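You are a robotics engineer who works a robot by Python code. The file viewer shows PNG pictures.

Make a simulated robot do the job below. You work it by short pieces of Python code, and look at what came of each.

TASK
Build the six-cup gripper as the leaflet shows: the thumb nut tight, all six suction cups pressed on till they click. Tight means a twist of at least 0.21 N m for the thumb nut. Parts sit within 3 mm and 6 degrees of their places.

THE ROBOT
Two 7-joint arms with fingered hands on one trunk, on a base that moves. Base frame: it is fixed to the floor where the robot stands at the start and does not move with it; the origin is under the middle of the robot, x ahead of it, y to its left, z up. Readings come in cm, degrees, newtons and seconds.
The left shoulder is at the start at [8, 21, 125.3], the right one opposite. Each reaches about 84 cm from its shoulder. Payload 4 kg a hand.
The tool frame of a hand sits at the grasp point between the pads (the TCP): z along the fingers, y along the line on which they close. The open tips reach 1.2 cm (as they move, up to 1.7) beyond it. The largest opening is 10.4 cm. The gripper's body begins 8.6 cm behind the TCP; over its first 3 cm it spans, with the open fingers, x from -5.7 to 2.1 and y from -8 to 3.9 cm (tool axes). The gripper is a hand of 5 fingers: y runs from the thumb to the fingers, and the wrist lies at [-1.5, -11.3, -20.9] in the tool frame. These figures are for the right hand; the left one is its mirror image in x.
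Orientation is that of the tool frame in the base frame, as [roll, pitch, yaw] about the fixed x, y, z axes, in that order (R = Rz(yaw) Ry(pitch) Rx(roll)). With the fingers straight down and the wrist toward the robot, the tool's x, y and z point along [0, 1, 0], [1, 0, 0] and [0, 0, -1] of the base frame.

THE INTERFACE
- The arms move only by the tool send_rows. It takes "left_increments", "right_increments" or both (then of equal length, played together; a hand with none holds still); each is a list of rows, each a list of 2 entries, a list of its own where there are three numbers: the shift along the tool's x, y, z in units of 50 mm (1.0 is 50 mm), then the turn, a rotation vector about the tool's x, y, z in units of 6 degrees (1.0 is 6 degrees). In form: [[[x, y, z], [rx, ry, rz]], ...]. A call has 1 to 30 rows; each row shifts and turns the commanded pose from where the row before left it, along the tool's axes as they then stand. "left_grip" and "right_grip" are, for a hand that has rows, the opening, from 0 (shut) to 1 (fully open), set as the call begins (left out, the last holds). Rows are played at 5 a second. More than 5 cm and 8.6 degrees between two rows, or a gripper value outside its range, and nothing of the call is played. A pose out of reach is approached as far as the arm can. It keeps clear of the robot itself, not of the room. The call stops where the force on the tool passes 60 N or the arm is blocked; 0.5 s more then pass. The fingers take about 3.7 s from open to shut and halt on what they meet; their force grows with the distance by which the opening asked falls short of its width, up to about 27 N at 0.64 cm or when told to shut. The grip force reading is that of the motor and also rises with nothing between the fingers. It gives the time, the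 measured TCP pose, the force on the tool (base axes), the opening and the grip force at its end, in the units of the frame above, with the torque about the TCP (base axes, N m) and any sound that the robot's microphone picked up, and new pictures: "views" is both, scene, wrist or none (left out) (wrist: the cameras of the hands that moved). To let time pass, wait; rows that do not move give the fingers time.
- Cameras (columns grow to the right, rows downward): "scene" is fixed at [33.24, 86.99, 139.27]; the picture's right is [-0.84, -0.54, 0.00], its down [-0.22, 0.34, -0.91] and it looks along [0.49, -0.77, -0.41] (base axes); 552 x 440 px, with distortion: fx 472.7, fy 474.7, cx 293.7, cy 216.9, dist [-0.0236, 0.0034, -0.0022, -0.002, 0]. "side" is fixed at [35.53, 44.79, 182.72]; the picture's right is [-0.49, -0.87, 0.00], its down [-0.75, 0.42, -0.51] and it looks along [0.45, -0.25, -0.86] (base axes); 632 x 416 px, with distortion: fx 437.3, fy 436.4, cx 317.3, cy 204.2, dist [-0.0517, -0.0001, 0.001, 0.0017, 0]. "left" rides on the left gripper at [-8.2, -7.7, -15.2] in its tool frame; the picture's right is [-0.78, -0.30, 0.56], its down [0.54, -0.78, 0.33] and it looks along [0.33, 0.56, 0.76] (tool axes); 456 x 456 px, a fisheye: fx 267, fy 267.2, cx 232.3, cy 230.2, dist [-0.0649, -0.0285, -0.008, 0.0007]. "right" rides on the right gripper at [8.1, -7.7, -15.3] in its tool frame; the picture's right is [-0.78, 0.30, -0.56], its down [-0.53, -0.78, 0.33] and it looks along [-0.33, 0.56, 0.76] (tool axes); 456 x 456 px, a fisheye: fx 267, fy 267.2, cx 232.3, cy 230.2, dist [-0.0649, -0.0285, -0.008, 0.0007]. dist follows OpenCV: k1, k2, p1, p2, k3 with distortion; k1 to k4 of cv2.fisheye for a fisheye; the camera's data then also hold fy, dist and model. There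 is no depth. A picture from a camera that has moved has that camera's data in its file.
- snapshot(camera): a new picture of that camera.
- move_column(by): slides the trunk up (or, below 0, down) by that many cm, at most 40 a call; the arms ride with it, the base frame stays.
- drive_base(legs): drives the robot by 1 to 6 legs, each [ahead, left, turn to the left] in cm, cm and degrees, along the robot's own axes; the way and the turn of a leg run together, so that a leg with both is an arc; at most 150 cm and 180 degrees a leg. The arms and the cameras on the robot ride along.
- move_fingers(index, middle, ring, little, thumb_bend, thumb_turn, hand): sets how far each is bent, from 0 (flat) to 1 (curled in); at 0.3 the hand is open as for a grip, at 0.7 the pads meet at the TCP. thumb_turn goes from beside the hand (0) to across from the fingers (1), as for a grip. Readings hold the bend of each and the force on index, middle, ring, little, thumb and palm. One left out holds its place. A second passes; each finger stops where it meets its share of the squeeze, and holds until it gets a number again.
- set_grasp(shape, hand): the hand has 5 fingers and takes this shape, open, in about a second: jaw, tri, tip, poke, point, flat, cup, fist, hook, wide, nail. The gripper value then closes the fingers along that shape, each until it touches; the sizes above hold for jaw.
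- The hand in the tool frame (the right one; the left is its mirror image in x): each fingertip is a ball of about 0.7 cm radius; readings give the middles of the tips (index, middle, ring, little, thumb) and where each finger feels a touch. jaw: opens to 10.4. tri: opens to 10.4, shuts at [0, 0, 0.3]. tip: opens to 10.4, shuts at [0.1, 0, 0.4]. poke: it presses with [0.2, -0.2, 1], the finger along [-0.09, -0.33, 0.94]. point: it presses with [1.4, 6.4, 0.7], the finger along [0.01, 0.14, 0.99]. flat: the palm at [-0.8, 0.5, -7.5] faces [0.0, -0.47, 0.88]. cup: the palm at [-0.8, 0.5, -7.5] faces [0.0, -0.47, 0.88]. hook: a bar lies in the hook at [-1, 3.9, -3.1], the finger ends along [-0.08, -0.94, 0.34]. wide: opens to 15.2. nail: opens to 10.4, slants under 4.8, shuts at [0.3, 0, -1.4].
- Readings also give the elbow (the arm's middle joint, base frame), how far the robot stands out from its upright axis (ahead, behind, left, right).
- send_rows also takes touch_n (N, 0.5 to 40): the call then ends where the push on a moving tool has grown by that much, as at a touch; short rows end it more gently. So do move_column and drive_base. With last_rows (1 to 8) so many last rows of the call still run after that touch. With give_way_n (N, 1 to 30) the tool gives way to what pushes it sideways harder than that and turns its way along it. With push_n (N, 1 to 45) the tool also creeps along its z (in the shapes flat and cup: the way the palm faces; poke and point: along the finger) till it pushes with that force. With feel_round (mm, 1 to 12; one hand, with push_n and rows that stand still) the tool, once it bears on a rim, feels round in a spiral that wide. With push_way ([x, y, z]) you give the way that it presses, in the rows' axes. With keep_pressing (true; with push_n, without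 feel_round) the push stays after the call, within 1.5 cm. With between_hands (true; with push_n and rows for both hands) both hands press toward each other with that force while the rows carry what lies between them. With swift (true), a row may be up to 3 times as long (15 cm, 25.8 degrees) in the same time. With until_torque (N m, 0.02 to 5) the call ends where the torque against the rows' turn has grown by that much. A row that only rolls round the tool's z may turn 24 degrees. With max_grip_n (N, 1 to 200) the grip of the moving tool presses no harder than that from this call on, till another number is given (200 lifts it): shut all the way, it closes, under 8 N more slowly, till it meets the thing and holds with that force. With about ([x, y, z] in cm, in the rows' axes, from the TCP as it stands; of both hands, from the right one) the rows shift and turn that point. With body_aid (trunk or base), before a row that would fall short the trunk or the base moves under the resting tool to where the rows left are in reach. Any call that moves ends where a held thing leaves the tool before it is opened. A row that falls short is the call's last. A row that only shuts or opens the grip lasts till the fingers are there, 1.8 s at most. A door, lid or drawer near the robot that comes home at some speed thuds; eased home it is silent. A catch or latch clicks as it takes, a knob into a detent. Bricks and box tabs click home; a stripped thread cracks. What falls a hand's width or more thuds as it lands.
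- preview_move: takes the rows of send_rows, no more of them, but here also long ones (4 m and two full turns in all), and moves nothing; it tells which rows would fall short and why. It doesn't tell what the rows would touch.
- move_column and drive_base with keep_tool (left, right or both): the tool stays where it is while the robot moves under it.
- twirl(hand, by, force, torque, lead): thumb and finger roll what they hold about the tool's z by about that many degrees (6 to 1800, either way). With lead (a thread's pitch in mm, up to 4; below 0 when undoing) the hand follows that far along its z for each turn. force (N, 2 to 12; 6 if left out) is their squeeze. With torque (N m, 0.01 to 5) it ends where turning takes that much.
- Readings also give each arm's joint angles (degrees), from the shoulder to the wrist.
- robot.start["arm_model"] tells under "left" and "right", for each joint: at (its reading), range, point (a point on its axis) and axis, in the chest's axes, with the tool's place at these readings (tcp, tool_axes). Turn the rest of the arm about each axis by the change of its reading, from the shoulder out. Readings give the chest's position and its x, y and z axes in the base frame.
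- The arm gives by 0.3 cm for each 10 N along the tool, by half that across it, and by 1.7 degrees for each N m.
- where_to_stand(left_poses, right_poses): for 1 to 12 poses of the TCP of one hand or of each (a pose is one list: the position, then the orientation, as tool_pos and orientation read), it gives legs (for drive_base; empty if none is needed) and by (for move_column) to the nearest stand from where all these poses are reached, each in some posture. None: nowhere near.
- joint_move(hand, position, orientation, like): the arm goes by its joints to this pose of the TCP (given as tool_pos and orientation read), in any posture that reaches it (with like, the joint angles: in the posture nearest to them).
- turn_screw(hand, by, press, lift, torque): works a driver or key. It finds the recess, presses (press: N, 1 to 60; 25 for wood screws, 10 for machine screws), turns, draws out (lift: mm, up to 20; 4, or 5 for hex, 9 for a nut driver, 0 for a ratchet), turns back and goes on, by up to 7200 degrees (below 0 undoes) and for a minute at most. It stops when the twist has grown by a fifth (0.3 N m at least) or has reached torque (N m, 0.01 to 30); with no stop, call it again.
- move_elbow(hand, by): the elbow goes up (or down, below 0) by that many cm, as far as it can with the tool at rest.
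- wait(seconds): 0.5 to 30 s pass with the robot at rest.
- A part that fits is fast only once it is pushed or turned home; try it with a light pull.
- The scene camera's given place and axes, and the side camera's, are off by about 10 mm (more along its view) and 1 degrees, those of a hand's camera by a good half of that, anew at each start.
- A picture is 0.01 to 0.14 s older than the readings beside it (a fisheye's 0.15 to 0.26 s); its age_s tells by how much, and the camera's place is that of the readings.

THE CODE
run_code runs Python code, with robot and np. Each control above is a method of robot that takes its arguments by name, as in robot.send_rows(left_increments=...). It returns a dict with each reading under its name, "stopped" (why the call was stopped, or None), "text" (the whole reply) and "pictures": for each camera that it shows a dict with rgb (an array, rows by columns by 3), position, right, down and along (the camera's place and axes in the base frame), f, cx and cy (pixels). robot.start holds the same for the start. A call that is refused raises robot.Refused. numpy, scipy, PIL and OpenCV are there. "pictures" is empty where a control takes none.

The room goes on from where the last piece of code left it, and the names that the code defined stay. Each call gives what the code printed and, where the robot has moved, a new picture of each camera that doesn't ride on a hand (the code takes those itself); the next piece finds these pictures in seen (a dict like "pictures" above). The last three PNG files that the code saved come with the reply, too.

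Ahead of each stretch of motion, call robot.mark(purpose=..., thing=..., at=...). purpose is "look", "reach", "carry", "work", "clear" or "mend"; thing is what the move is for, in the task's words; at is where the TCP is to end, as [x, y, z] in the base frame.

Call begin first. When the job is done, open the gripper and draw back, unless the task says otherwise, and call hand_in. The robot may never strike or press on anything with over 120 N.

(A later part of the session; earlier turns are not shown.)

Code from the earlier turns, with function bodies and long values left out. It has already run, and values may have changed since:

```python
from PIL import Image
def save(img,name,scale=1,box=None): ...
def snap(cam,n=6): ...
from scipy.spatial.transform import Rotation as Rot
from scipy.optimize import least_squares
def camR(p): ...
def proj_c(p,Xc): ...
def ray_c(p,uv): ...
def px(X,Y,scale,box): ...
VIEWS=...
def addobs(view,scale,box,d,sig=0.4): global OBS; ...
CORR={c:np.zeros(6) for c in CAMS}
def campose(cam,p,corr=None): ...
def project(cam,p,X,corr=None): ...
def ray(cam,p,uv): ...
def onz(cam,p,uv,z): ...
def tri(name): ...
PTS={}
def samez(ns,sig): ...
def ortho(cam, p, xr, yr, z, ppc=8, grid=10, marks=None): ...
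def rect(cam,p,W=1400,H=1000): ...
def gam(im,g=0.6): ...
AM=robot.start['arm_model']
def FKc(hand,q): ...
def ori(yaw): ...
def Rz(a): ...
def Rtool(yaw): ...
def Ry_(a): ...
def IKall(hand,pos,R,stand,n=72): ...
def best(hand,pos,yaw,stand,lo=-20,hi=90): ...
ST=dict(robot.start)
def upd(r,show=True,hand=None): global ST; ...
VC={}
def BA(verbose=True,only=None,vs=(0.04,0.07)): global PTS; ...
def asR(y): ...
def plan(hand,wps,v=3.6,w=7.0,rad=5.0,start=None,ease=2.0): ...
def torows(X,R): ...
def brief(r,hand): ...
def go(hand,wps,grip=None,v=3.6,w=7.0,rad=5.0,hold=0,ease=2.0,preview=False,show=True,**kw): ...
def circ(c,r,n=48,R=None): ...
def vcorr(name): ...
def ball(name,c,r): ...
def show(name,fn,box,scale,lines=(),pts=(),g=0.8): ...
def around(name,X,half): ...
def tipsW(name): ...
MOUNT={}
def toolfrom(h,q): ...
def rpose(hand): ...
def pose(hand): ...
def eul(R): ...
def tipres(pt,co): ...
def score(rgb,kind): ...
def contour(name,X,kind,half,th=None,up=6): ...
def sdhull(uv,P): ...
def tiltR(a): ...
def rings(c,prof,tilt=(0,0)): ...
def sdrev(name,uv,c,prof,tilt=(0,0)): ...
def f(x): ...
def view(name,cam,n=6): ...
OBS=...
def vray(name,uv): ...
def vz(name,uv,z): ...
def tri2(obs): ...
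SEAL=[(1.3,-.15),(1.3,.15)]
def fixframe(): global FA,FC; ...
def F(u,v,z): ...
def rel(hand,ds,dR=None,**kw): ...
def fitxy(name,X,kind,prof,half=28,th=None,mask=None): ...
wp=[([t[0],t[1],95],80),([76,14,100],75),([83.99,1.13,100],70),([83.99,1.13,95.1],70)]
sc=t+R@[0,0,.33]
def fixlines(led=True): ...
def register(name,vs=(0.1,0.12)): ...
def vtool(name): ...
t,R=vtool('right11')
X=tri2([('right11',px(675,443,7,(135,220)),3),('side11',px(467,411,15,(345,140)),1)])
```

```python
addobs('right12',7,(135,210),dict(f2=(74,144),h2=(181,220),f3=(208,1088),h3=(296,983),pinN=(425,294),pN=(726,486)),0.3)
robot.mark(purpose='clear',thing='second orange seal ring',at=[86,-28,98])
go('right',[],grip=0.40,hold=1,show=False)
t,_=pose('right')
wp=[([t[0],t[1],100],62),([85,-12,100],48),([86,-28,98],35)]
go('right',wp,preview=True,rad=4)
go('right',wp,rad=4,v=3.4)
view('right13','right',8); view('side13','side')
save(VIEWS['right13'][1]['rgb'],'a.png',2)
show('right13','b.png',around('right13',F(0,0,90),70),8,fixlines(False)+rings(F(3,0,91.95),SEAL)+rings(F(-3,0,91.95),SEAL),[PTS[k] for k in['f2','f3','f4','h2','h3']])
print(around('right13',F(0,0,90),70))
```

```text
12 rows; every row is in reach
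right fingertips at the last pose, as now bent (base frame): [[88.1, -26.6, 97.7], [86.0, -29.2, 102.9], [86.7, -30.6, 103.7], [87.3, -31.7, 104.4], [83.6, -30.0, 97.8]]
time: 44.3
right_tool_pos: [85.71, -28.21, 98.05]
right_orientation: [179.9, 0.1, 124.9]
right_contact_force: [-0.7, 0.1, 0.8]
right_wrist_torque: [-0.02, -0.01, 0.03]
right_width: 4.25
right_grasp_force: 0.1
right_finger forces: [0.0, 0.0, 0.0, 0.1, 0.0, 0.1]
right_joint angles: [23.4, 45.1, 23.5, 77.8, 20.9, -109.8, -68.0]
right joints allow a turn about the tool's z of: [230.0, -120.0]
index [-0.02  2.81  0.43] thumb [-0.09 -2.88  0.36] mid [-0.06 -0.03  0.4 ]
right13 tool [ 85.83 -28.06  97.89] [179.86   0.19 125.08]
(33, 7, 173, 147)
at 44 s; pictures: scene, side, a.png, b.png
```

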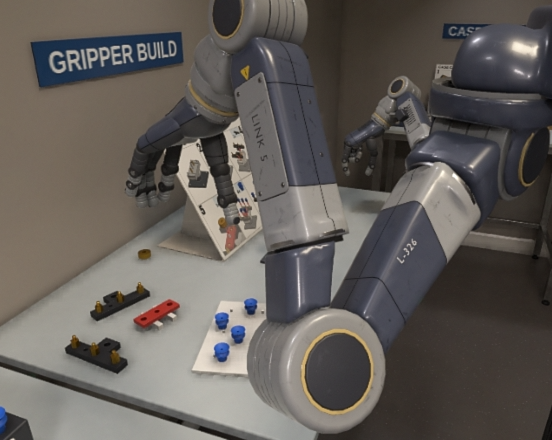

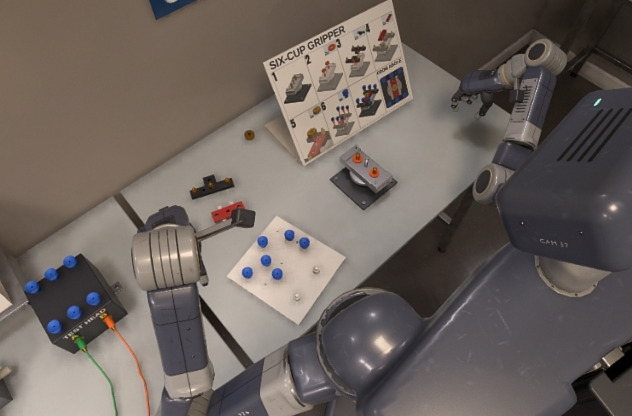

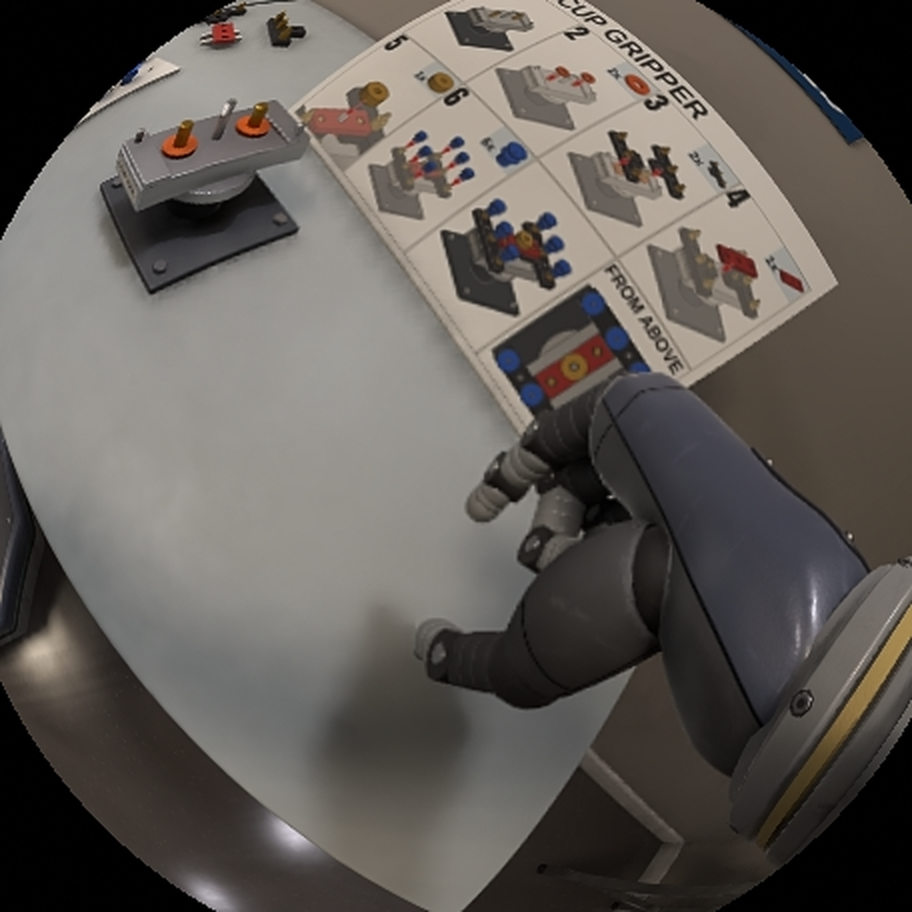

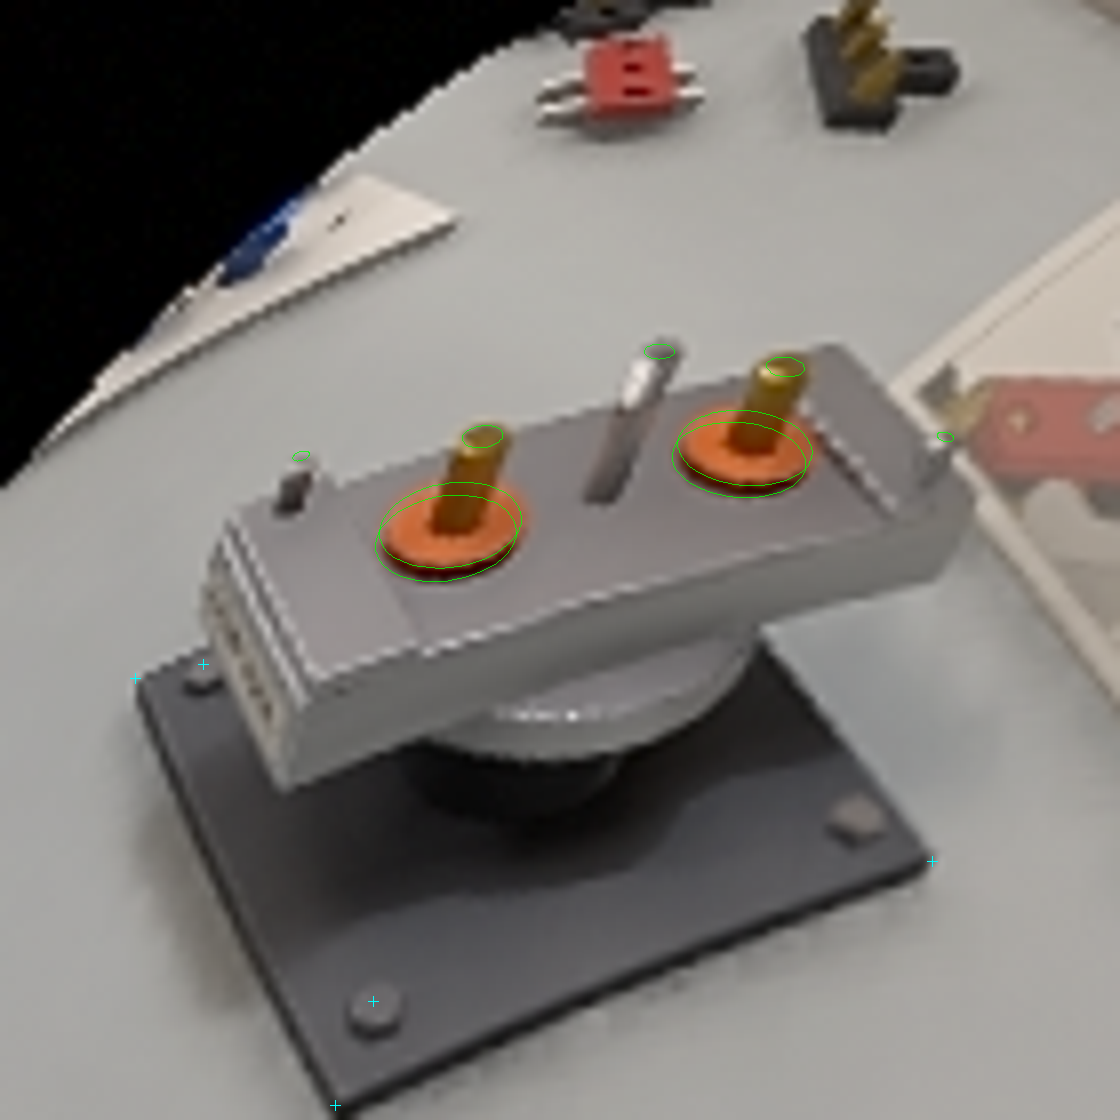

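```python
addobs('right13',8,(33,7),dict(f2=(135,680),f3=(338,1102),f4=(931,859),h3=(376,1005),h4=(858,816),pN=(485,437),pF=(786,367),stud=(663,350),pinN=(303,458),pinF=(943,439),t1=(458,217),L4=(889,392),r1=(636,92),r2=(635,67),r3=(634,45)),0.4)
BA(only=['f1','f2','pF','pN','stud','pinN','r1','r2','r3','aH','ah','bH','bh','a1','a2','a3','b1','b2','b3','nut'],vs=(0.08,0.1)); fixframe()
save(rect('right',VIEWS['right13'][1]),'a.png')
ims=[show(v,None,around(v,PTS['a2']-[0,0,1],24),11,g=0.6) for v in['right1','right5','scene0','side0']]
W=Image.new('RGB',(1056,1056))
for i,im in enumerate(ims): W.paste(im,(528*(i%2),528*(i//2)))
W.save('b.png')
show('scene0','c.png',around('scene0',PTS['b2']-[0,0,1],34),16,g=0.6)
```

```text
scene [-0.06  0.82  1.53  0.59  0.32 -0.33] [0.23 0.23 0.22 0.12 0.13 0.11]
side [ 0.72  0.02 -0.05  0.01 -0.17 -0.06] [0.32 0.38 0.22 0.2  0.16 0.11]
left [-0.39  0.01 -0.58 -0.02  0.42 -0.46] [0.18 0.17 0.17 0.16 0.17 0.14]
right [-0.1  -0.28 -0.07 -0.1   0.17 -0.39] [0.06 0.06 0.12 0.09 0.09 0.09]
left0 [ 0.02 -0.01 -0.02 -0.01  0.04 -0.02]
right0 [-0.01  0.   -0.02 -0.07  0.   -0.04]
left1 [-0.04  0.01  0.01  0.01 -0.02  0.  ]
right1 [-0.04  0.    0.01  0.04 -0.07 -0.06]
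right2 [ 0.06  0.04  0.01 -0.03  0.02 -0.12]
right3 [-0.02 -0.   -0.01 -0.02  0.02  0.17]
right5 [ 0.03 -0.01 -0.06  0.1   0.03  0.14]
right6 [-0.02 -0.03 -0.04  0.02  0.12  0.07]
right7 [-0.07  0.06 -0.03 -0.07 -0.1  -0.04]
right8 [ 0.02  0.04  0.08 -0.09 -0.04 -0.06]
right9 [ 0. -0.  0.  0. -0.  0.]
right10 [ 0.  0. -0.  0.  0. -0.]
right11 [-0.02 -0.07  0.    0.09  0.02 -0.02]
right12 [ 0.03 -0.    0.04  0.03  0.03  0.01]
right13 [-0.    0.   -0.   -0.02 -0.05 -0.01]
a1 [103.52  34.02  87.95] [0.17 0.13 0.17] scene0:0.4 side0:0.5
a2 [104.17  38.42  87.95] [0.16 0.13 0.17] scene0:0.1 side0:0.2
a3 [104.79  42.81  87.94] [0.17 0.13 0.17] scene0:0.2 side0:0.2
aH [106.79  38.06  85.95] [0.13 0.11 0.16] right0:0.1 scene0:0.1 side0:0.3 right1:0.3 left1:0.2 right5:0.3
ah [104.6   40.57  85.96] [0.13 0.12 0.16] scene0:0.4 side0:0.2 right1:0.2 left1:0.5
b1 [99.39 51.54 87.95] [0.17 0.13 0.17] scene0:0.1 side0:0.1
b2 [94.95 50.98 87.95] [0.16 0.13 0.17] scene0:0.2 side0:0.3
b3 [90.56 50.38 87.95] [0.15 0.13 0.17] scene0:0.3 side0:0.4
bH [95.41 48.39 85.96] [0.12 0.12 0.16] right0:0.2 scene0:0.1 side0:0.3 left1:0.3 right5:0.2
bh [97.25 51.28 85.96] [0.14 0.12 0.16] scene0:0.1 side0:0.1 left1:0.2
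f1 [91.76  9.53 85.45] [0.08 0.07 0.15] side0:0.5 left0:0.6 scene0:0.2 right0:0.1 right1:0.2 left1:0.4 right2:0.5 right3:0.5 right5:0.1 right6:0.5 right7:0.3 right8:0.3
f2 [79.19  6.58 85.44] [0.07 0.06 0.15] side0:0.4 left0:0.7 scene0:0.2 right0:0.2 right1:0.3 right5:0.5 right6:0.3 right7:0.3 right8:0.2 right11:0.3 right12:0.1 right13:0.3
nut [115.98  22.19  86.35] [0.16 0.11 0.19] scene0:0.0 side0:0.1 right0:0.3 right1:0.2 left1:0.1
pF [89.85  2.44 94.02] [0.07 0.06 0.14] side0:0.5 scene0:0.2 right0:0.5 right1:0.1 left1:0.7 right8:0.2 right13:0.2
pN [84.    1.11 94.04] [0.07 0.05 0.14] side0:0.2 scene0:0.5 right0:0.5 right1:0.3 right5:0.2 right6:0.2 right7:0.1 right8:0.1 right12:0.2 right13:0.1
pinN [80.99  2.66 93.32] [0.07 0.05 0.14] right5:0.2 right1:0.1 right6:0.1 right7:0.2 right8:0.1 right11:0.3 right12:0.2 right13:0.2
r1 [94.82 34.5  86.57] [0.1  0.1  0.15] right0:0.2 left0:0.1 scene0:0.0 side0:0.4 right1:0.0 left1:0.3 right5:0.4 right13:0.2
r2 [95.03 37.47 86.57] [0.1  0.1  0.15] right0:0.1 left0:0.3 scene0:0.1 side0:0.2 right1:0.1 left1:0.1 right5:0.3 right13:0.2
r3 [95.27 40.46 86.57] [0.11 0.1  0.15] right0:0.1 left0:0.7 scene0:0.1 side0:0.2 right1:0.2 left1:0.1 right5:0.2 right13:0.3
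stud [86.93  1.78 95.05] [0.07 0.06 0.14] side0:0.2 scene0:0.5 right0:0.5 right1:0.2 left1:0.3 right5:0.2 right6:0.3 right7:0.2 right8:0.1 right13:0.2
[86.93  1.78  0.  ] 12.788483594441203
at 44 s; pictures: a.png, b.png, c.png
```

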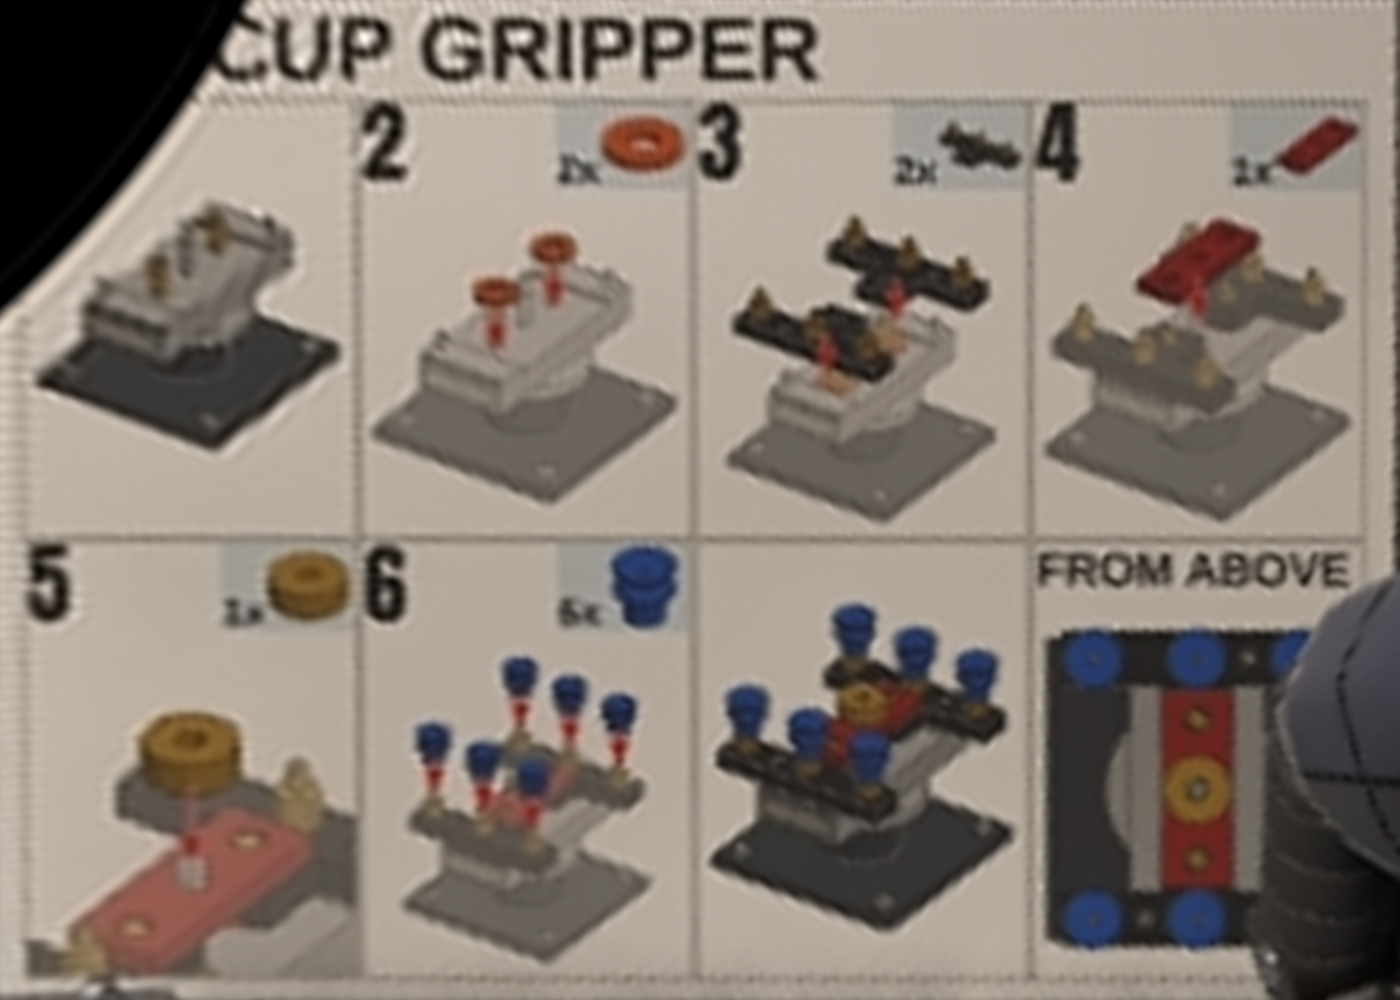

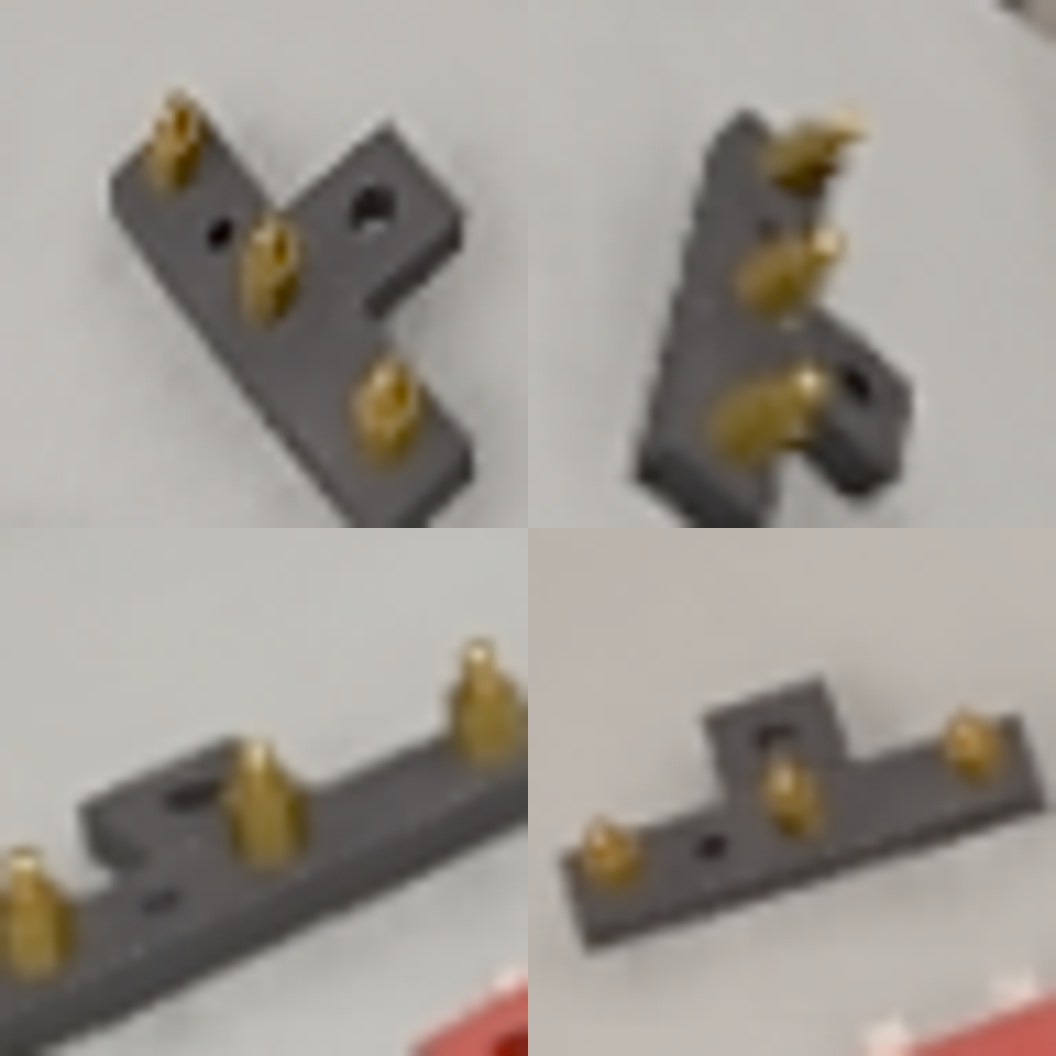

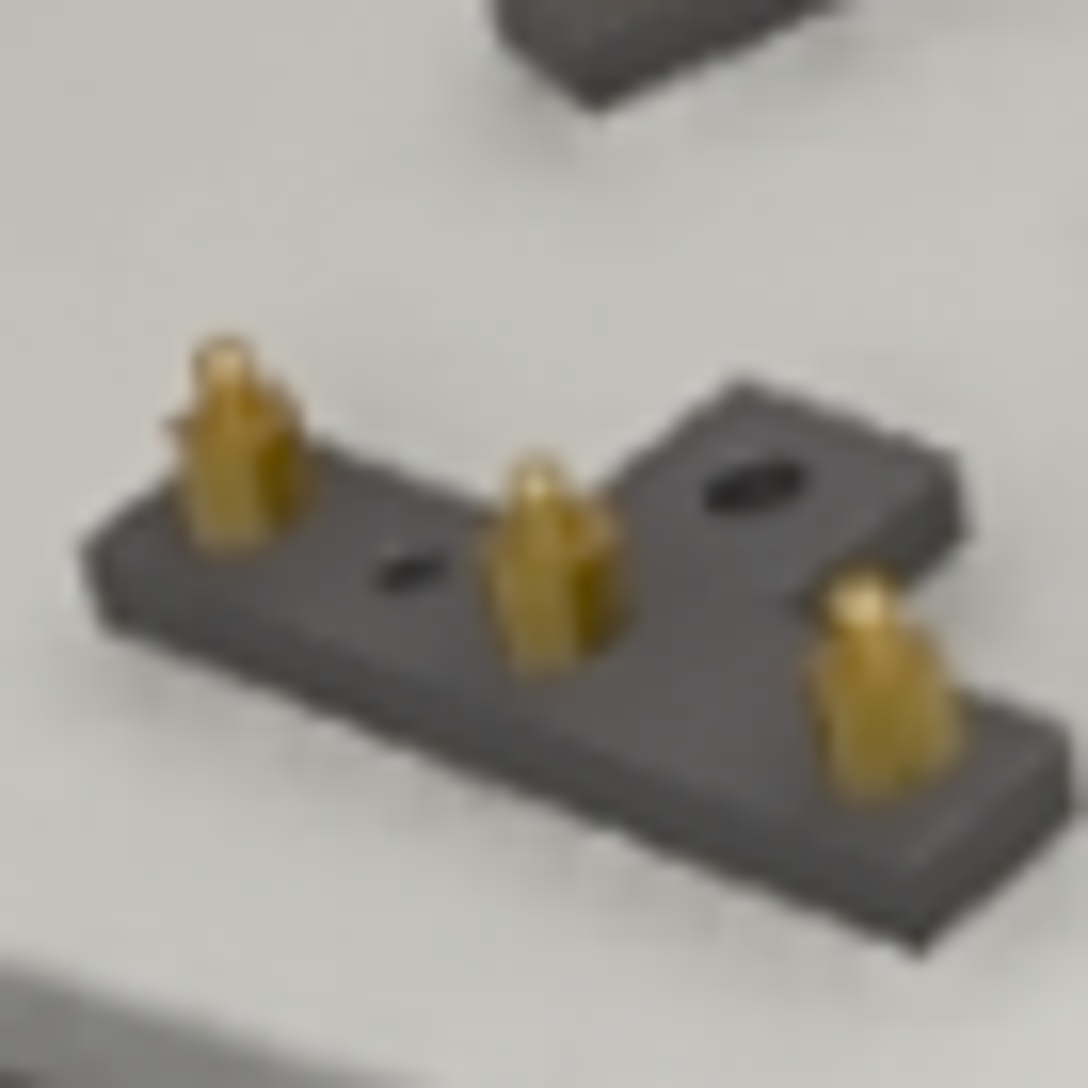

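```python
ch=np.array(ST['chest position']); print(ch,ST['left_joint angles'])
stand=(35.0,12.3,0,125.3)
def W(pc): return np.array(pc)+[stand[0],stand[1],stand[3]]
q0=np.array(ST['left_joint angles'])
for tgt,yaw in [([104.17,38.42,95],-38.2),([94.95,50.98,95],7.5)]:
  for ph in (0,30):
    s=min(IKall('left',tgt,Rtool(yaw),stand,36),key=lambda s:abs(s[1]-ph)); q1=s[2]; print(tgt,ph,q1.round())
    for a in np.linspace(0,1,9):
        p_,R_,pts,_=FKc('left',q0+(q1-q0)*a); print('   %.2f'%a,W(p_).round(),'elbow',W(pts[3]).round(),'wrist',W(pts[5]).round(),'z',R_[:,2].round(2))
```

```text
[ 34.95  12.22 125.36] [-105.1, -66.5, 146.8, 118.1, 71.1, -115.3, 16.8]
[104.17, 38.42, 95] 0 [ 14.  63.   0.  35.  29. -75. -54.]
   0.00 [ 72.  48. 117.] elbow [ 49.  59. 112.] wrist [ 61.  50. 138.] z [ 0.01 -0.   -1.  ]
   0.12 [ 69.  52. 103.] elbow [ 41.  55. 105.] wrist [ 63.  58. 126.] z [-0.26 -0.26 -0.93]
   0.25 [64. 49. 90.] elbow [ 37.  48. 100.] wrist [ 62.  60. 111.] z [-0.4  -0.51 -0.76]
   0.38 [63. 39. 81.] elbow [36. 40. 97.] wrist [62. 56. 98.] z [-0.46 -0.68 -0.57]
   0.50 [66. 27. 77.] elbow [40. 33. 95.] wrist [66. 47. 90.] z [-0.48 -0.74 -0.47]
   0.62 [75. 18. 79.] elbow [47. 29. 96.] wrist [75. 39. 90.] z [-0.47 -0.73 -0.5 ]
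   0.75 [86. 16. 83.] elbow [56. 28. 99.] wrist [85. 36. 96.] z [-0.38 -0.63 -0.68]
   0.88 [97. 23. 89.] elbow [ 63.  32. 103.] wrist [ 92.  39. 106.] z [-0.19 -0.4  -0.9 ]
   1.00 [104.  38.  95.] elbow [ 68.  39. 110.] wrist [ 96.  47. 116.] z [-0.  0. -1.]
[104.17, 38.42, 95] 30 [ 24.  65. -33.  35.  56. -69. -47.]
   0.00 [ 72.  48. 117.] elbow [ 49.  59. 112.] wrist [ 61.  50. 138.] z [ 0.01 -0.   -1.  ]
   0.12 [ 68.  50. 102.] elbow [ 41.  55. 105.] wrist [ 64.  57. 124.] z [-0.31 -0.3  -0.91]
   0.25 [64. 44. 89.] elbow [ 36.  48. 100.] wrist [ 63.  58. 108.] z [-0.45 -0.58 -0.68]
   0.38 [63. 32. 82.] elbow [36. 40. 97.] wrist [64. 51. 96.] z [-0.49 -0.74 -0.45]
   0.50 [68. 19. 82.] elbow [41. 33. 95.] wrist [69. 41. 90.] z [-0.51 -0.79 -0.34]
   0.62 [77. 11. 85.] elbow [48. 29. 96.] wrist [78. 34. 93.] z [-0.49 -0.77 -0.4 ]
   0.75 [87. 10. 90.] elbow [57. 31. 99.] wrist [ 87.  32. 100.] z [-0.39 -0.68 -0.62]
   0.88 [97. 19. 92.] elbow [ 64.  36. 104.] wrist [ 94.  36. 108.] z [-0.18 -0.44 -0.88]
   1.00 [104.  38.  95.] elbow [ 67.  45. 111.] wrist [ 96.  47. 116.] z [-0.  0. -1.]
[94.95, 50.98, 95] 0 [ 24.  41.   0.  74.  10. -79. -15.]
   0.00 [ 72.  48. 117.] elbow [ 49.  59. 112.] wrist [ 61.  50. 138.] z [ 0.01 -0.   -1.  ]
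   0.12 [ 68.  53. 105.] elbow [ 41.  56. 106.] wrist [ 62.  56. 128.] z [-0.22 -0.18 -0.96]
   0.25 [63. 52. 94.] elbow [ 35.  50. 102.] wrist [ 60.  59. 116.] z [-0.35 -0.39 -0.85]
   0.38 [61. 46. 85.] elbow [34. 43. 98.] wrist [ 60.  57. 106.] z [-0.4  -0.56 -0.73]
   0.50 [63. 38. 80.] elbow [36. 36. 96.] wrist [62. 52. 99.] z [-0.39 -0.65 -0.65]
   0.62 [70. 33. 79.] elbow [41. 32. 95.] wrist [67. 47. 98.] z [-0.34 -0.66 -0.67]
   0.75 [80. 33. 82.] elbow [48. 31. 96.] wrist [ 74.  45. 101.] z [-0.25 -0.58 -0.78]
   0.88 [89. 39. 88.] elbow [55. 34. 98.] wrist [ 80.  47. 108.] z [-0.11 -0.36 -0.93]
   1.00 [95. 51. 95.] elbow [ 59.  40. 101.] wrist [ 84.  51. 116.] z [ 0.  0. -1.]
[94.95, 50.98, 95] 30 [ 48.  48. -42.  74.  30. -73.   2.]
   0.00 [ 72.  48. 117.] elbow [ 49.  59. 112.] wrist [ 61.  50. 138.] z [ 0.01 -0.   -1.  ]
   0.12 [ 67.  52. 103.] elbow [ 39.  56. 106.] wrist [ 62.  56. 126.] z [-0.28 -0.24 -0.93]
   0.25 [62. 47. 91.] elbow [ 34.  49. 102.] wrist [ 60.  57. 113.] z [-0.4  -0.51 -0.76]
   0.38 [61. 38. 84.] elbow [33. 41. 98.] wrist [ 60.  53. 103.] z [-0.4  -0.71 -0.58]
   0.50 [67. 29. 83.] elbow [37. 35. 96.] wrist [64. 46. 98.] z [-0.36 -0.8  -0.49]
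   0.62 [76. 24. 85.] elbow [43. 32. 95.] wrist [ 71.  42. 100.] z [-0.29 -0.8  -0.53]
   0.75 [86. 26. 90.] elbow [51. 34. 96.] wrist [ 78.  42. 106.] z [-0.17 -0.69 -0.7 ]
   0.88 [93. 35. 93.] elbow [56. 41. 99.] wrist [ 82.  45. 112.] z [-0.04 -0.43 -0.9 ]
   1.00 [95. 51. 95.] elbow [ 56.  50. 104.] wrist [ 84.  51. 116.] z [ 0.  0. -1.]
at 44 s; pictures: none, as the robot has not moved
```

```python
go('left',[([104.17,38.42,100],-38.2),([104.17,38.42,92],-38.2)],preview=True)
go('left',[([76,42,102],0),([104.17,38.42,100],-38.2),([104.17,38.42,92],-38.2)],preview=True)
go('left',[([94.95,50.98,100],7.5),([94.95,50.98,92],7.5)],preview=True)
for tgt,yaw in [([88,42,108],-20),([90,45,112],-10)]:
  for ph in (0,-30,30):
    s=min(IKall('left',tgt,Rtool(yaw),stand,36),key=lambda s:abs(s[1]-ph)); q1=s[2]; print(tgt,ph,q1.round(),'min z tcp/wrist',min(W(FKc('left',q0+(q1-q0)*a)[0])[2] for a in np.linspace(0,1,21)).round(),min(W(FKc('left',q0+(q1-q0)*a)[2][5])[2] for a in np.linspace(0,1,21)).round())
```

```text
15 rows; left hand would fall short: row 4, 5, 6, 7, 8, 9, 10, 11 (row 4: joint 1, 2 at its end (1 is at the shoulder); short by 3.6 cm and 3.0 degrees; another posture of the arm reaches the last pose; with body_aid the robot looks for a place from which the rows are in reach)
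left fingertips at the last pose, as now bent (base frame): [[108.3, 34.3, 91.9], [109.5, 35.6, 91.8], [110.6, 36.9, 92.2], [111.3, 38.2, 94.1], [99.5, 42.0, 92.0]]
17 rows; left hand would fall short: row 9, 10, 11, 12, 13, 14 (row 9: joint 1, 2 at its end (1 is at the shoulder); short by 3.5 cm and 5.0 degrees; another posture of the arm reaches the last pose; with body_aid the robot looks for a place from which the rows are in reach)
left fingertips at the last pose, as now bent (base frame): [[108.4, 34.3, 91.9], [109.5, 35.6, 91.8], [110.6, 36.8, 92.2], [111.3, 38.2, 94.1], [99.5, 42.0, 92.0]]
12 rows; left hand would fall short: row 6, 7, 8, 9 (row 6: joint 1, 2 at its end (1 is at the shoulder); short by 3.6 cm and 1.0 degrees; another posture of the arm reaches the last pose; with body_aid the robot looks for a place from which the rows are in reach)
left fingertips at the last pose, as now bent (base frame): [[100.8, 51.1, 91.9], [100.7, 52.8, 91.8], [100.5, 54.5, 92.2], [100.1, 56.0, 94.1], [89.1, 50.2, 92.0]]
[88, 42, 108] 0 [  22.   48.    0.   94.   26. -111.  -26.] min z tcp/wrist 87.0 104.0
[88, 42, 108] -30 [  -4.   56.   37.   94.   -4. -115.  -49.] min z tcp/wrist 85.0 105.0
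[88, 42, 108] 30 [ 48.  56. -37.  94.  51. -98.  -8.] min z tcp/wrist 90.0 104.0
[90, 45, 112] 0 [  23.   57.    0.   89.   21. -112.  -19.] min z tcp/wrist 87.0 104.0
[90, 45, 112] -30 [  -0.   63.   34.   89.  -10. -114.  -42.] min z tcp/wrist 85.0 104.0
[90, 45, 112] 30 [  46.   63.  -34.   89.   47. -100.   -2.] min z tcp/wrist 90.0 104.0
at 44 s; pictures: scene, side
```

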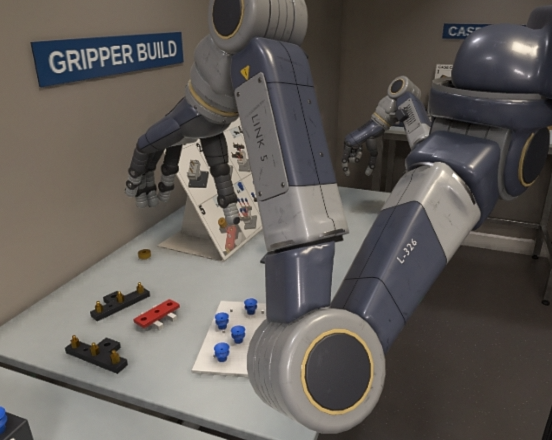

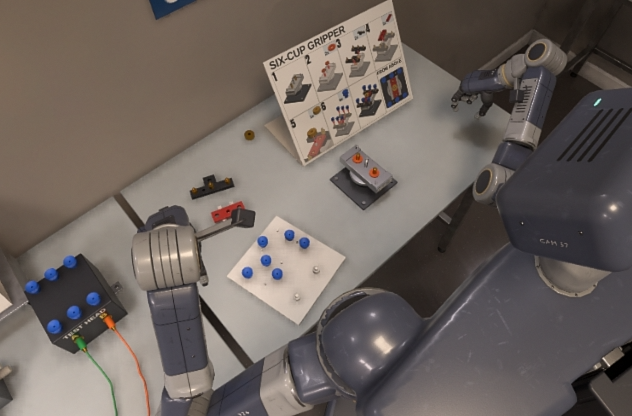

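```python
robot.mark(purpose='reach',thing='first black cup bar',at=[104.2,38.4,87.3])
upd(robot.set_grasp(shape='tip',hand='left'),False)
tgt=[96,41,105]; yaw=-28
s=min(IKall('left',tgt,Rtool(yaw),stand,36),key=lambda s:abs(s[1]-20)); print(s[2].round())
try:
    r=upd(robot.joint_move(hand='left',position=tgt,orientation=ori(yaw),like=s[2].round(1).tolist()),hand='left')
except robot.Refused as e: print('refused',e)
```

```text
[ 32.  57. -24.  72.  43. -92. -26.]
refused it found no way there; nothing moved
at 45 s; pictures: scene, side
```

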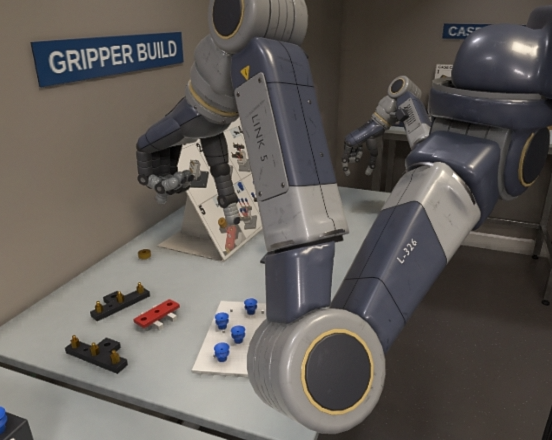

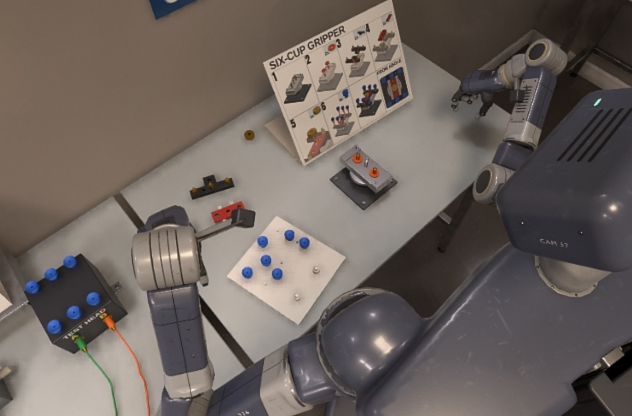

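```python
rng_=np.array(AM['left']['range']); p00=W(FKc('left',q0)[0]); goal=np.array([104.17,38.42,97])
def ev(q1):
    T=[FKc('left',q0+(q1-q0)*a) for a in np.linspace(0,1,13)]
    P=np.array([W(t[0]) for t in T]); d=P[-1]-P[0]; u=np.clip((P-P[0])@d/(d@d),0,1); dev=np.linalg.norm(P-P[0]-u[:,None]*d,axis=1).max()
    return P,T,dev
def cost(q1):
    P,T,dev=ev(q1); ang=np.degrees(Rot.from_matrix(T[-1][1].T@Rtool(-10)).magnitude())
    return np.r_[3*max(0,P[-1,2]-3.5-P[:,2].min()),3*max(0,97-P[:,2].min()),max(0,dev-14),0.06*ang,0.15*(P[-1,1]-44),0.1*(P[-1,0]-85),max(0,18-q1[1]),0.3*max(0,0-q1[0]),0.3*max(0,q1[0]-60),0.01*q1[2]]
s=least_squares(cost,[30,20,-10,105,10,-75,-10],diff_step=1e-3,max_nfev=40); q1=s.x; print(q1.round(),s.fun.round(2))
P,T,dev=ev(q1); print(dev,eul(T[-1][1]))
for t_ in T: print(W(t_[0]).round(),'elbow',W(t_[2][3]).round(),'wrist',W(t_[2][5]).round(),'z',t_[1][:,2].round(2),'cam',W(t_[0]+t_[1]@MOUNT['left'][0]).round(),'thumb',W(t_[0]+t_[1]@[0,-6.5,1]).round())
```

```text
[  -1.   18.   98.  138.   49. -141.  -67.] [ 0.22  0.09  0.    0.7   0.1  -2.77  0.08  0.2   0.    0.98]
7.2748872540053275 [168.54   2.15  80.19]
[ 72.  48. 117.] elbow [ 49.  59. 112.] wrist [ 61.  50. 138.] z [ 0.01 -0.   -1.  ] cam [ 64.  40. 132.] thumb [ 66.  48. 116.]
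[ 68.  51. 112.] elbow [ 44.  58. 109.] wrist [ 59.  52. 134.] z [-0.1 -0.  -1. ] cam [ 62.  43. 128.] thumb [ 62.  51. 112.]
[ 64.  53. 108.] elbow [ 41.  56. 106.] wrist [ 57.  54. 131.] z [-0.19 -0.02 -0.98] cam [ 60.  44. 125.] thumb [ 57.  52. 109.]
[ 60.  53. 105.] elbow [ 37.  53. 103.] wrist [ 54.  55. 128.] z [-0.25 -0.06 -0.97] cam [ 57.  45. 122.] thumb [ 54.  52. 106.]
[ 57.  52. 102.] elbow [ 35.  49. 101.] wrist [ 52.  55. 125.] z [-0.29 -0.11 -0.95] cam [ 54.  45. 120.] thumb [ 50.  52. 103.]
[ 54.  50. 100.] elbow [34. 45. 99.] wrist [ 50.  55. 123.] z [-0.31 -0.16 -0.94] cam [ 52.  45. 118.] thumb [ 48.  50. 101.]
[53. 48. 98.] elbow [35. 41. 98.] wrist [ 48.  55. 121.] z [-0.29 -0.2  -0.93] cam [ 50.  44. 116.] thumb [46. 49. 99.]
[52. 46. 97.] elbow [36. 37. 96.] wrist [ 46.  54. 119.] z [-0.25 -0.24 -0.94] cam [ 48.  43. 116.] thumb [46. 47. 98.]
[52. 45. 97.] elbow [38. 34. 96.] wrist [ 45.  53. 118.] z [-0.19 -0.25 -0.95] cam [ 47.  42. 115.] thumb [46. 45. 97.]
[53. 44. 97.] elbow [41. 32. 95.] wrist [ 44.  52. 118.] z [-0.11 -0.25 -0.96] cam [ 46.  40. 114.] thumb [47. 44. 97.]
[55. 43. 98.] elbow [45. 31. 95.] wrist [ 44.  51. 118.] z [-0.01 -0.22 -0.98] cam [ 46.  40. 114.] thumb [48. 44. 97.]
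[56. 44. 99.] elbow [48. 30. 96.] wrist [ 43.  50. 118.] z [ 0.09 -0.16 -0.98] cam [ 46.  39. 114.] thumb [50. 44. 97.]
[ 57.  45. 101.] elbow [52. 31. 97.] wrist [ 43.  49. 119.] z [ 0.19 -0.07 -0.98] cam [ 46.  39. 114.] thumb [51. 46. 98.]
at 45 s; pictures: none, as the robot has not moved
```

```python
def Rtp(yaw,pitch): return Rtool(yaw)@Rot.from_euler('x',-pitch,degrees=True).as_matrix()
print(Rtp(0,20)[:,2])
for p1,y1,pt in [([72,40,96],0,0),([76,41,100],0,18),([78,34,99],0,20),([80,28,99],0,25),([84,40,101],0,35),([76,30,99],-25,20),([82,24,100],-15,30),([74,42,102],0,20)]:
    wp=[(p1,Rtp(y1,pt)),([104.17,38.42,99],-38.2),([104.17,38.42,92],-38.2)]
    rows=torows(*plan('left',wp,3.0,6,3))
    print(p1,y1,pt,len(rows),robot.preview_move(left_increments=rows)['text'].split('\n')[0][:170])
```

```text
[ 0.34 -0.   -0.94]
[72, 40, 96] 0 0 22 left hand would fall short: row 13, 14, 15, 16, 17, 18, 19 (row 13: joint 1, 2 at its end (1 is at the shoulder); short by 2.2 cm and 2.0 degrees; another posture of the 
[76, 41, 100] 0 18 20 left hand would fall short: row 12, 13, 14, 15, 16, 17, 18, 20 (row 12: joint 1, 2 at its end (1 is at the shoulder); short by 1.8 cm and 3.0 degrees; another posture of 
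[78, 34, 99] 0 20 21 every row is in reach
[80, 28, 99] 0 25 22 left hand would fall short: row 12, 13, 14, 15, 16, 17, 18, 19 (row 12: joint 1 at its end (1 is at the shoulder); short by 1.1 cm and 2.0 degrees; another posture of the
[84, 40, 101] 0 35 20 left hand would fall short: row 12, 13, 14, 15, 16, 17, 18, 19 (row 12: joint 1, 2 at its end (1 is at the shoulder); short by 1.4 cm and 3.0 degrees; another posture of 
[76, 30, 99] -25 20 22 left hand would fall short: row 13, 14, 15, 16, 17, 18, 19, 20, 21 (row 13: joint 1 at its end (1 is at the shoulder); short by 1.4 cm and 1.0 degrees; another posture of
[82, 24, 100] -15 30 23 left hand would fall short: row 13, 14, 15, 16, 17, 18, 19, 20, 21 (row 13: joint 1 at its end (1 is at the shoulder); short by 2.1 cm and 3.0 degrees; another posture of
[74, 42, 102] 0 20 20 left hand would fall short: row 12, 13, 14, 15, 16, 17, 18, 20 (row 12: joint 1, 2 at its end (1 is at the shoulder); short by 1.9 cm and 3.0 degrees; another posture of
at 45 s; pictures: scene, side
```

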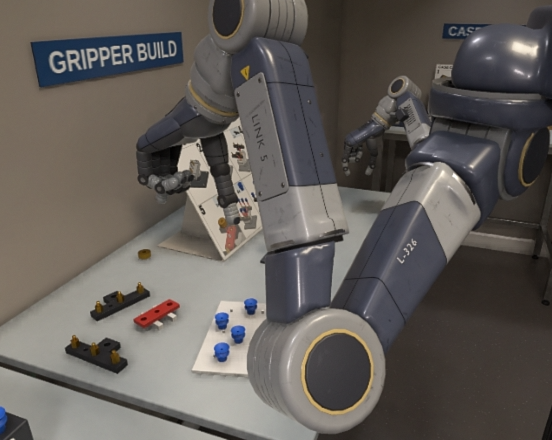

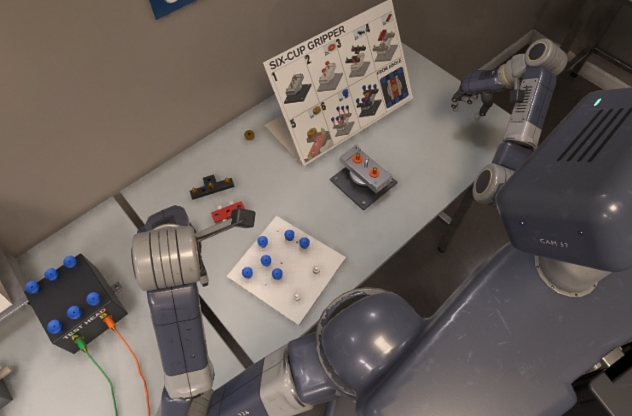

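```python
wp=[([77,38,99],Rtp(-5,20))]
go('left',wp,preview=True)
go('left',wp,grip=0.25,v=3.0)
r=upd(robot.move_elbow(hand='left',by=-20),hand='left')
go('left',[([104.17,38.42,99],-38.2),([104.17,38.42,92],-38.2)],preview=True)
```

```text
8 rows; every row is in reach
left fingertips at the last pose, as now bent (base frame): [[82.5, 37.4, 100.9], [75.2, 39.0, 103.3], [74.7, 40.7, 103.9], [74.5, 41.9, 104.2], [71.5, 38.5, 97.0]]
time: 48.5
left_tool_pos: [77.0, 38.09, 99.4]
left_orientation: [159.9, -0.2, 84.8]
left_contact_force: [-0.4, 0.6, -0.4]
left_wrist_torque: [0.05, -0.02, 0.0]
left_width: 2.79
left_grasp_force: 0.0
left_finger forces: [0.0, 0.0, 0.0, 0.0, 0.0, 0.1]
left_joint angles: [-59.0, -26.7, 72.0, 131.8, 29.9, -62.1, -0.6]
left joints allow a turn about the tool's z of: [110.0, -260.0]
index [-0.04  2.02  0.47] thumb [ 0.04 -2.17  0.3 ] mid [ 0.   -0.07  0.39]
time: 49.6
left_tool_pos: [76.98, 38.2, 99.43]
left_orientation: [159.9, -0.2, 84.7]
left_contact_force: [0.0, 0.1, -0.8]
left_wrist_torque: [0.02, 0.03, 0.04]
left_width: 2.79
left_grasp_force: 0.1
left_shape: tip
left_bend: [0.6, 0.93, 0.95, 0.96, 0.59, 1.0]
left_finger forces: [0.0, 0.0, 0.0, 0.0, 0.0, 0.0]
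left_fingertips: [[-0.04, 2.02, 0.47], [0.88, -0.44, -4.69], [2.48, -0.73, -5.44], [3.65, -0.86, -6.15], [0.04, -2.17, 0.3]]
left_joint angles: [-38.5, -11.2, 60.1, 131.9, 28.8, -70.7, -16.6]
left_elbow: [36.66, 35.99, 96.24]
left hand out of reach, approached as far as the arm can: row 1
chest position: [35.03, 12.16, 125.21]
12 rows; every row is in reach
left fingertips at the last pose, as now bent (base frame): [[105.8, 37.1, 91.4], [104.5, 39.3, 96.5], [105.2, 40.7, 97.3], [105.8, 41.7, 98.0], [102.6, 39.6, 91.5]]
at 50 s; pictures: scene, side
```

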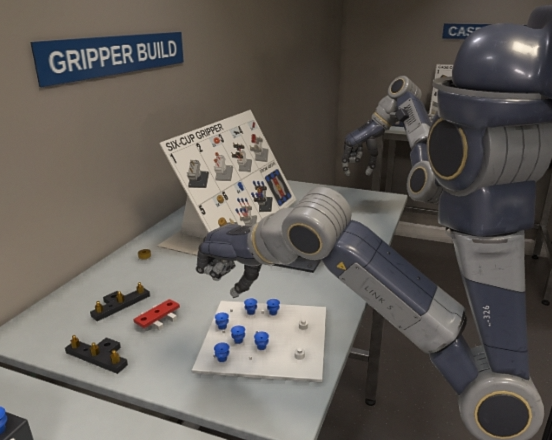

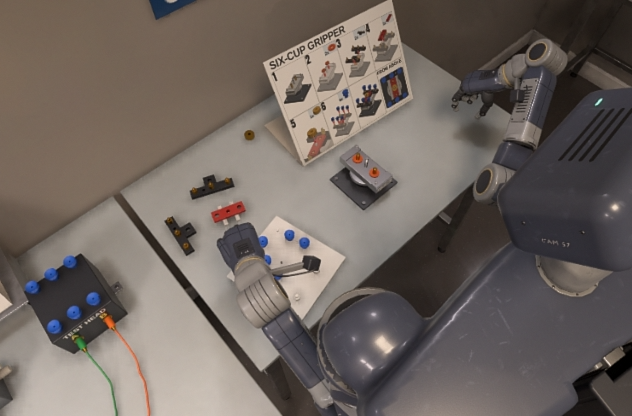

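```python
view('left2','left',8)
go('left',[([104.17,38.42,98],-38.2),([104.17,38.42,91.2],-38.2)],v=3.0,w=6)
view('left3','left',8); tw=tipsW('left3')
allp=[PTS[k] for k in PTS if k!='cD']
show('left2','a.png',(200,100,456,400),4,[],allp)
show('left3','b.png',(170,170,400,440),4,[ball('left3',tw[0],.7),ball('left3',tw[4],.7)],allp,g=0.6)
save(VIEWS['left3'][1]['rgb'],'c.png',2)
```

```text
left2 tool [76.93 38.1  99.36] [159.91  -0.24  84.88]
time: 52.8
left_tool_pos: [104.37, 38.2, 90.92]
left_orientation: [-179.9, -0.1, 51.8]
left_contact_force: [-0.4, -0.1, -0.4]
left_wrist_torque: [-0.01, 0.01, 0.03]
left_width: 2.79
left_grasp_force: 0.0
left_finger forces: [0.0, 0.1, 0.1, 0.0, 0.1, 0.1]
left_joint angles: [3.9, 63.2, 38.2, 32.8, 0.1, -73.2, -66.6]
left joints allow a turn about the tool's z of: [10.0, -120.0]
index [-0.04  2.02  0.47] thumb [ 0.04 -2.17  0.3 ] mid [ 0.   -0.07  0.39]
left3 tool [104.37  38.3   90.94] [-179.87    0.09   51.9 ]
at 53 s; pictures: scene, side, a.png, b.png, c.png
```

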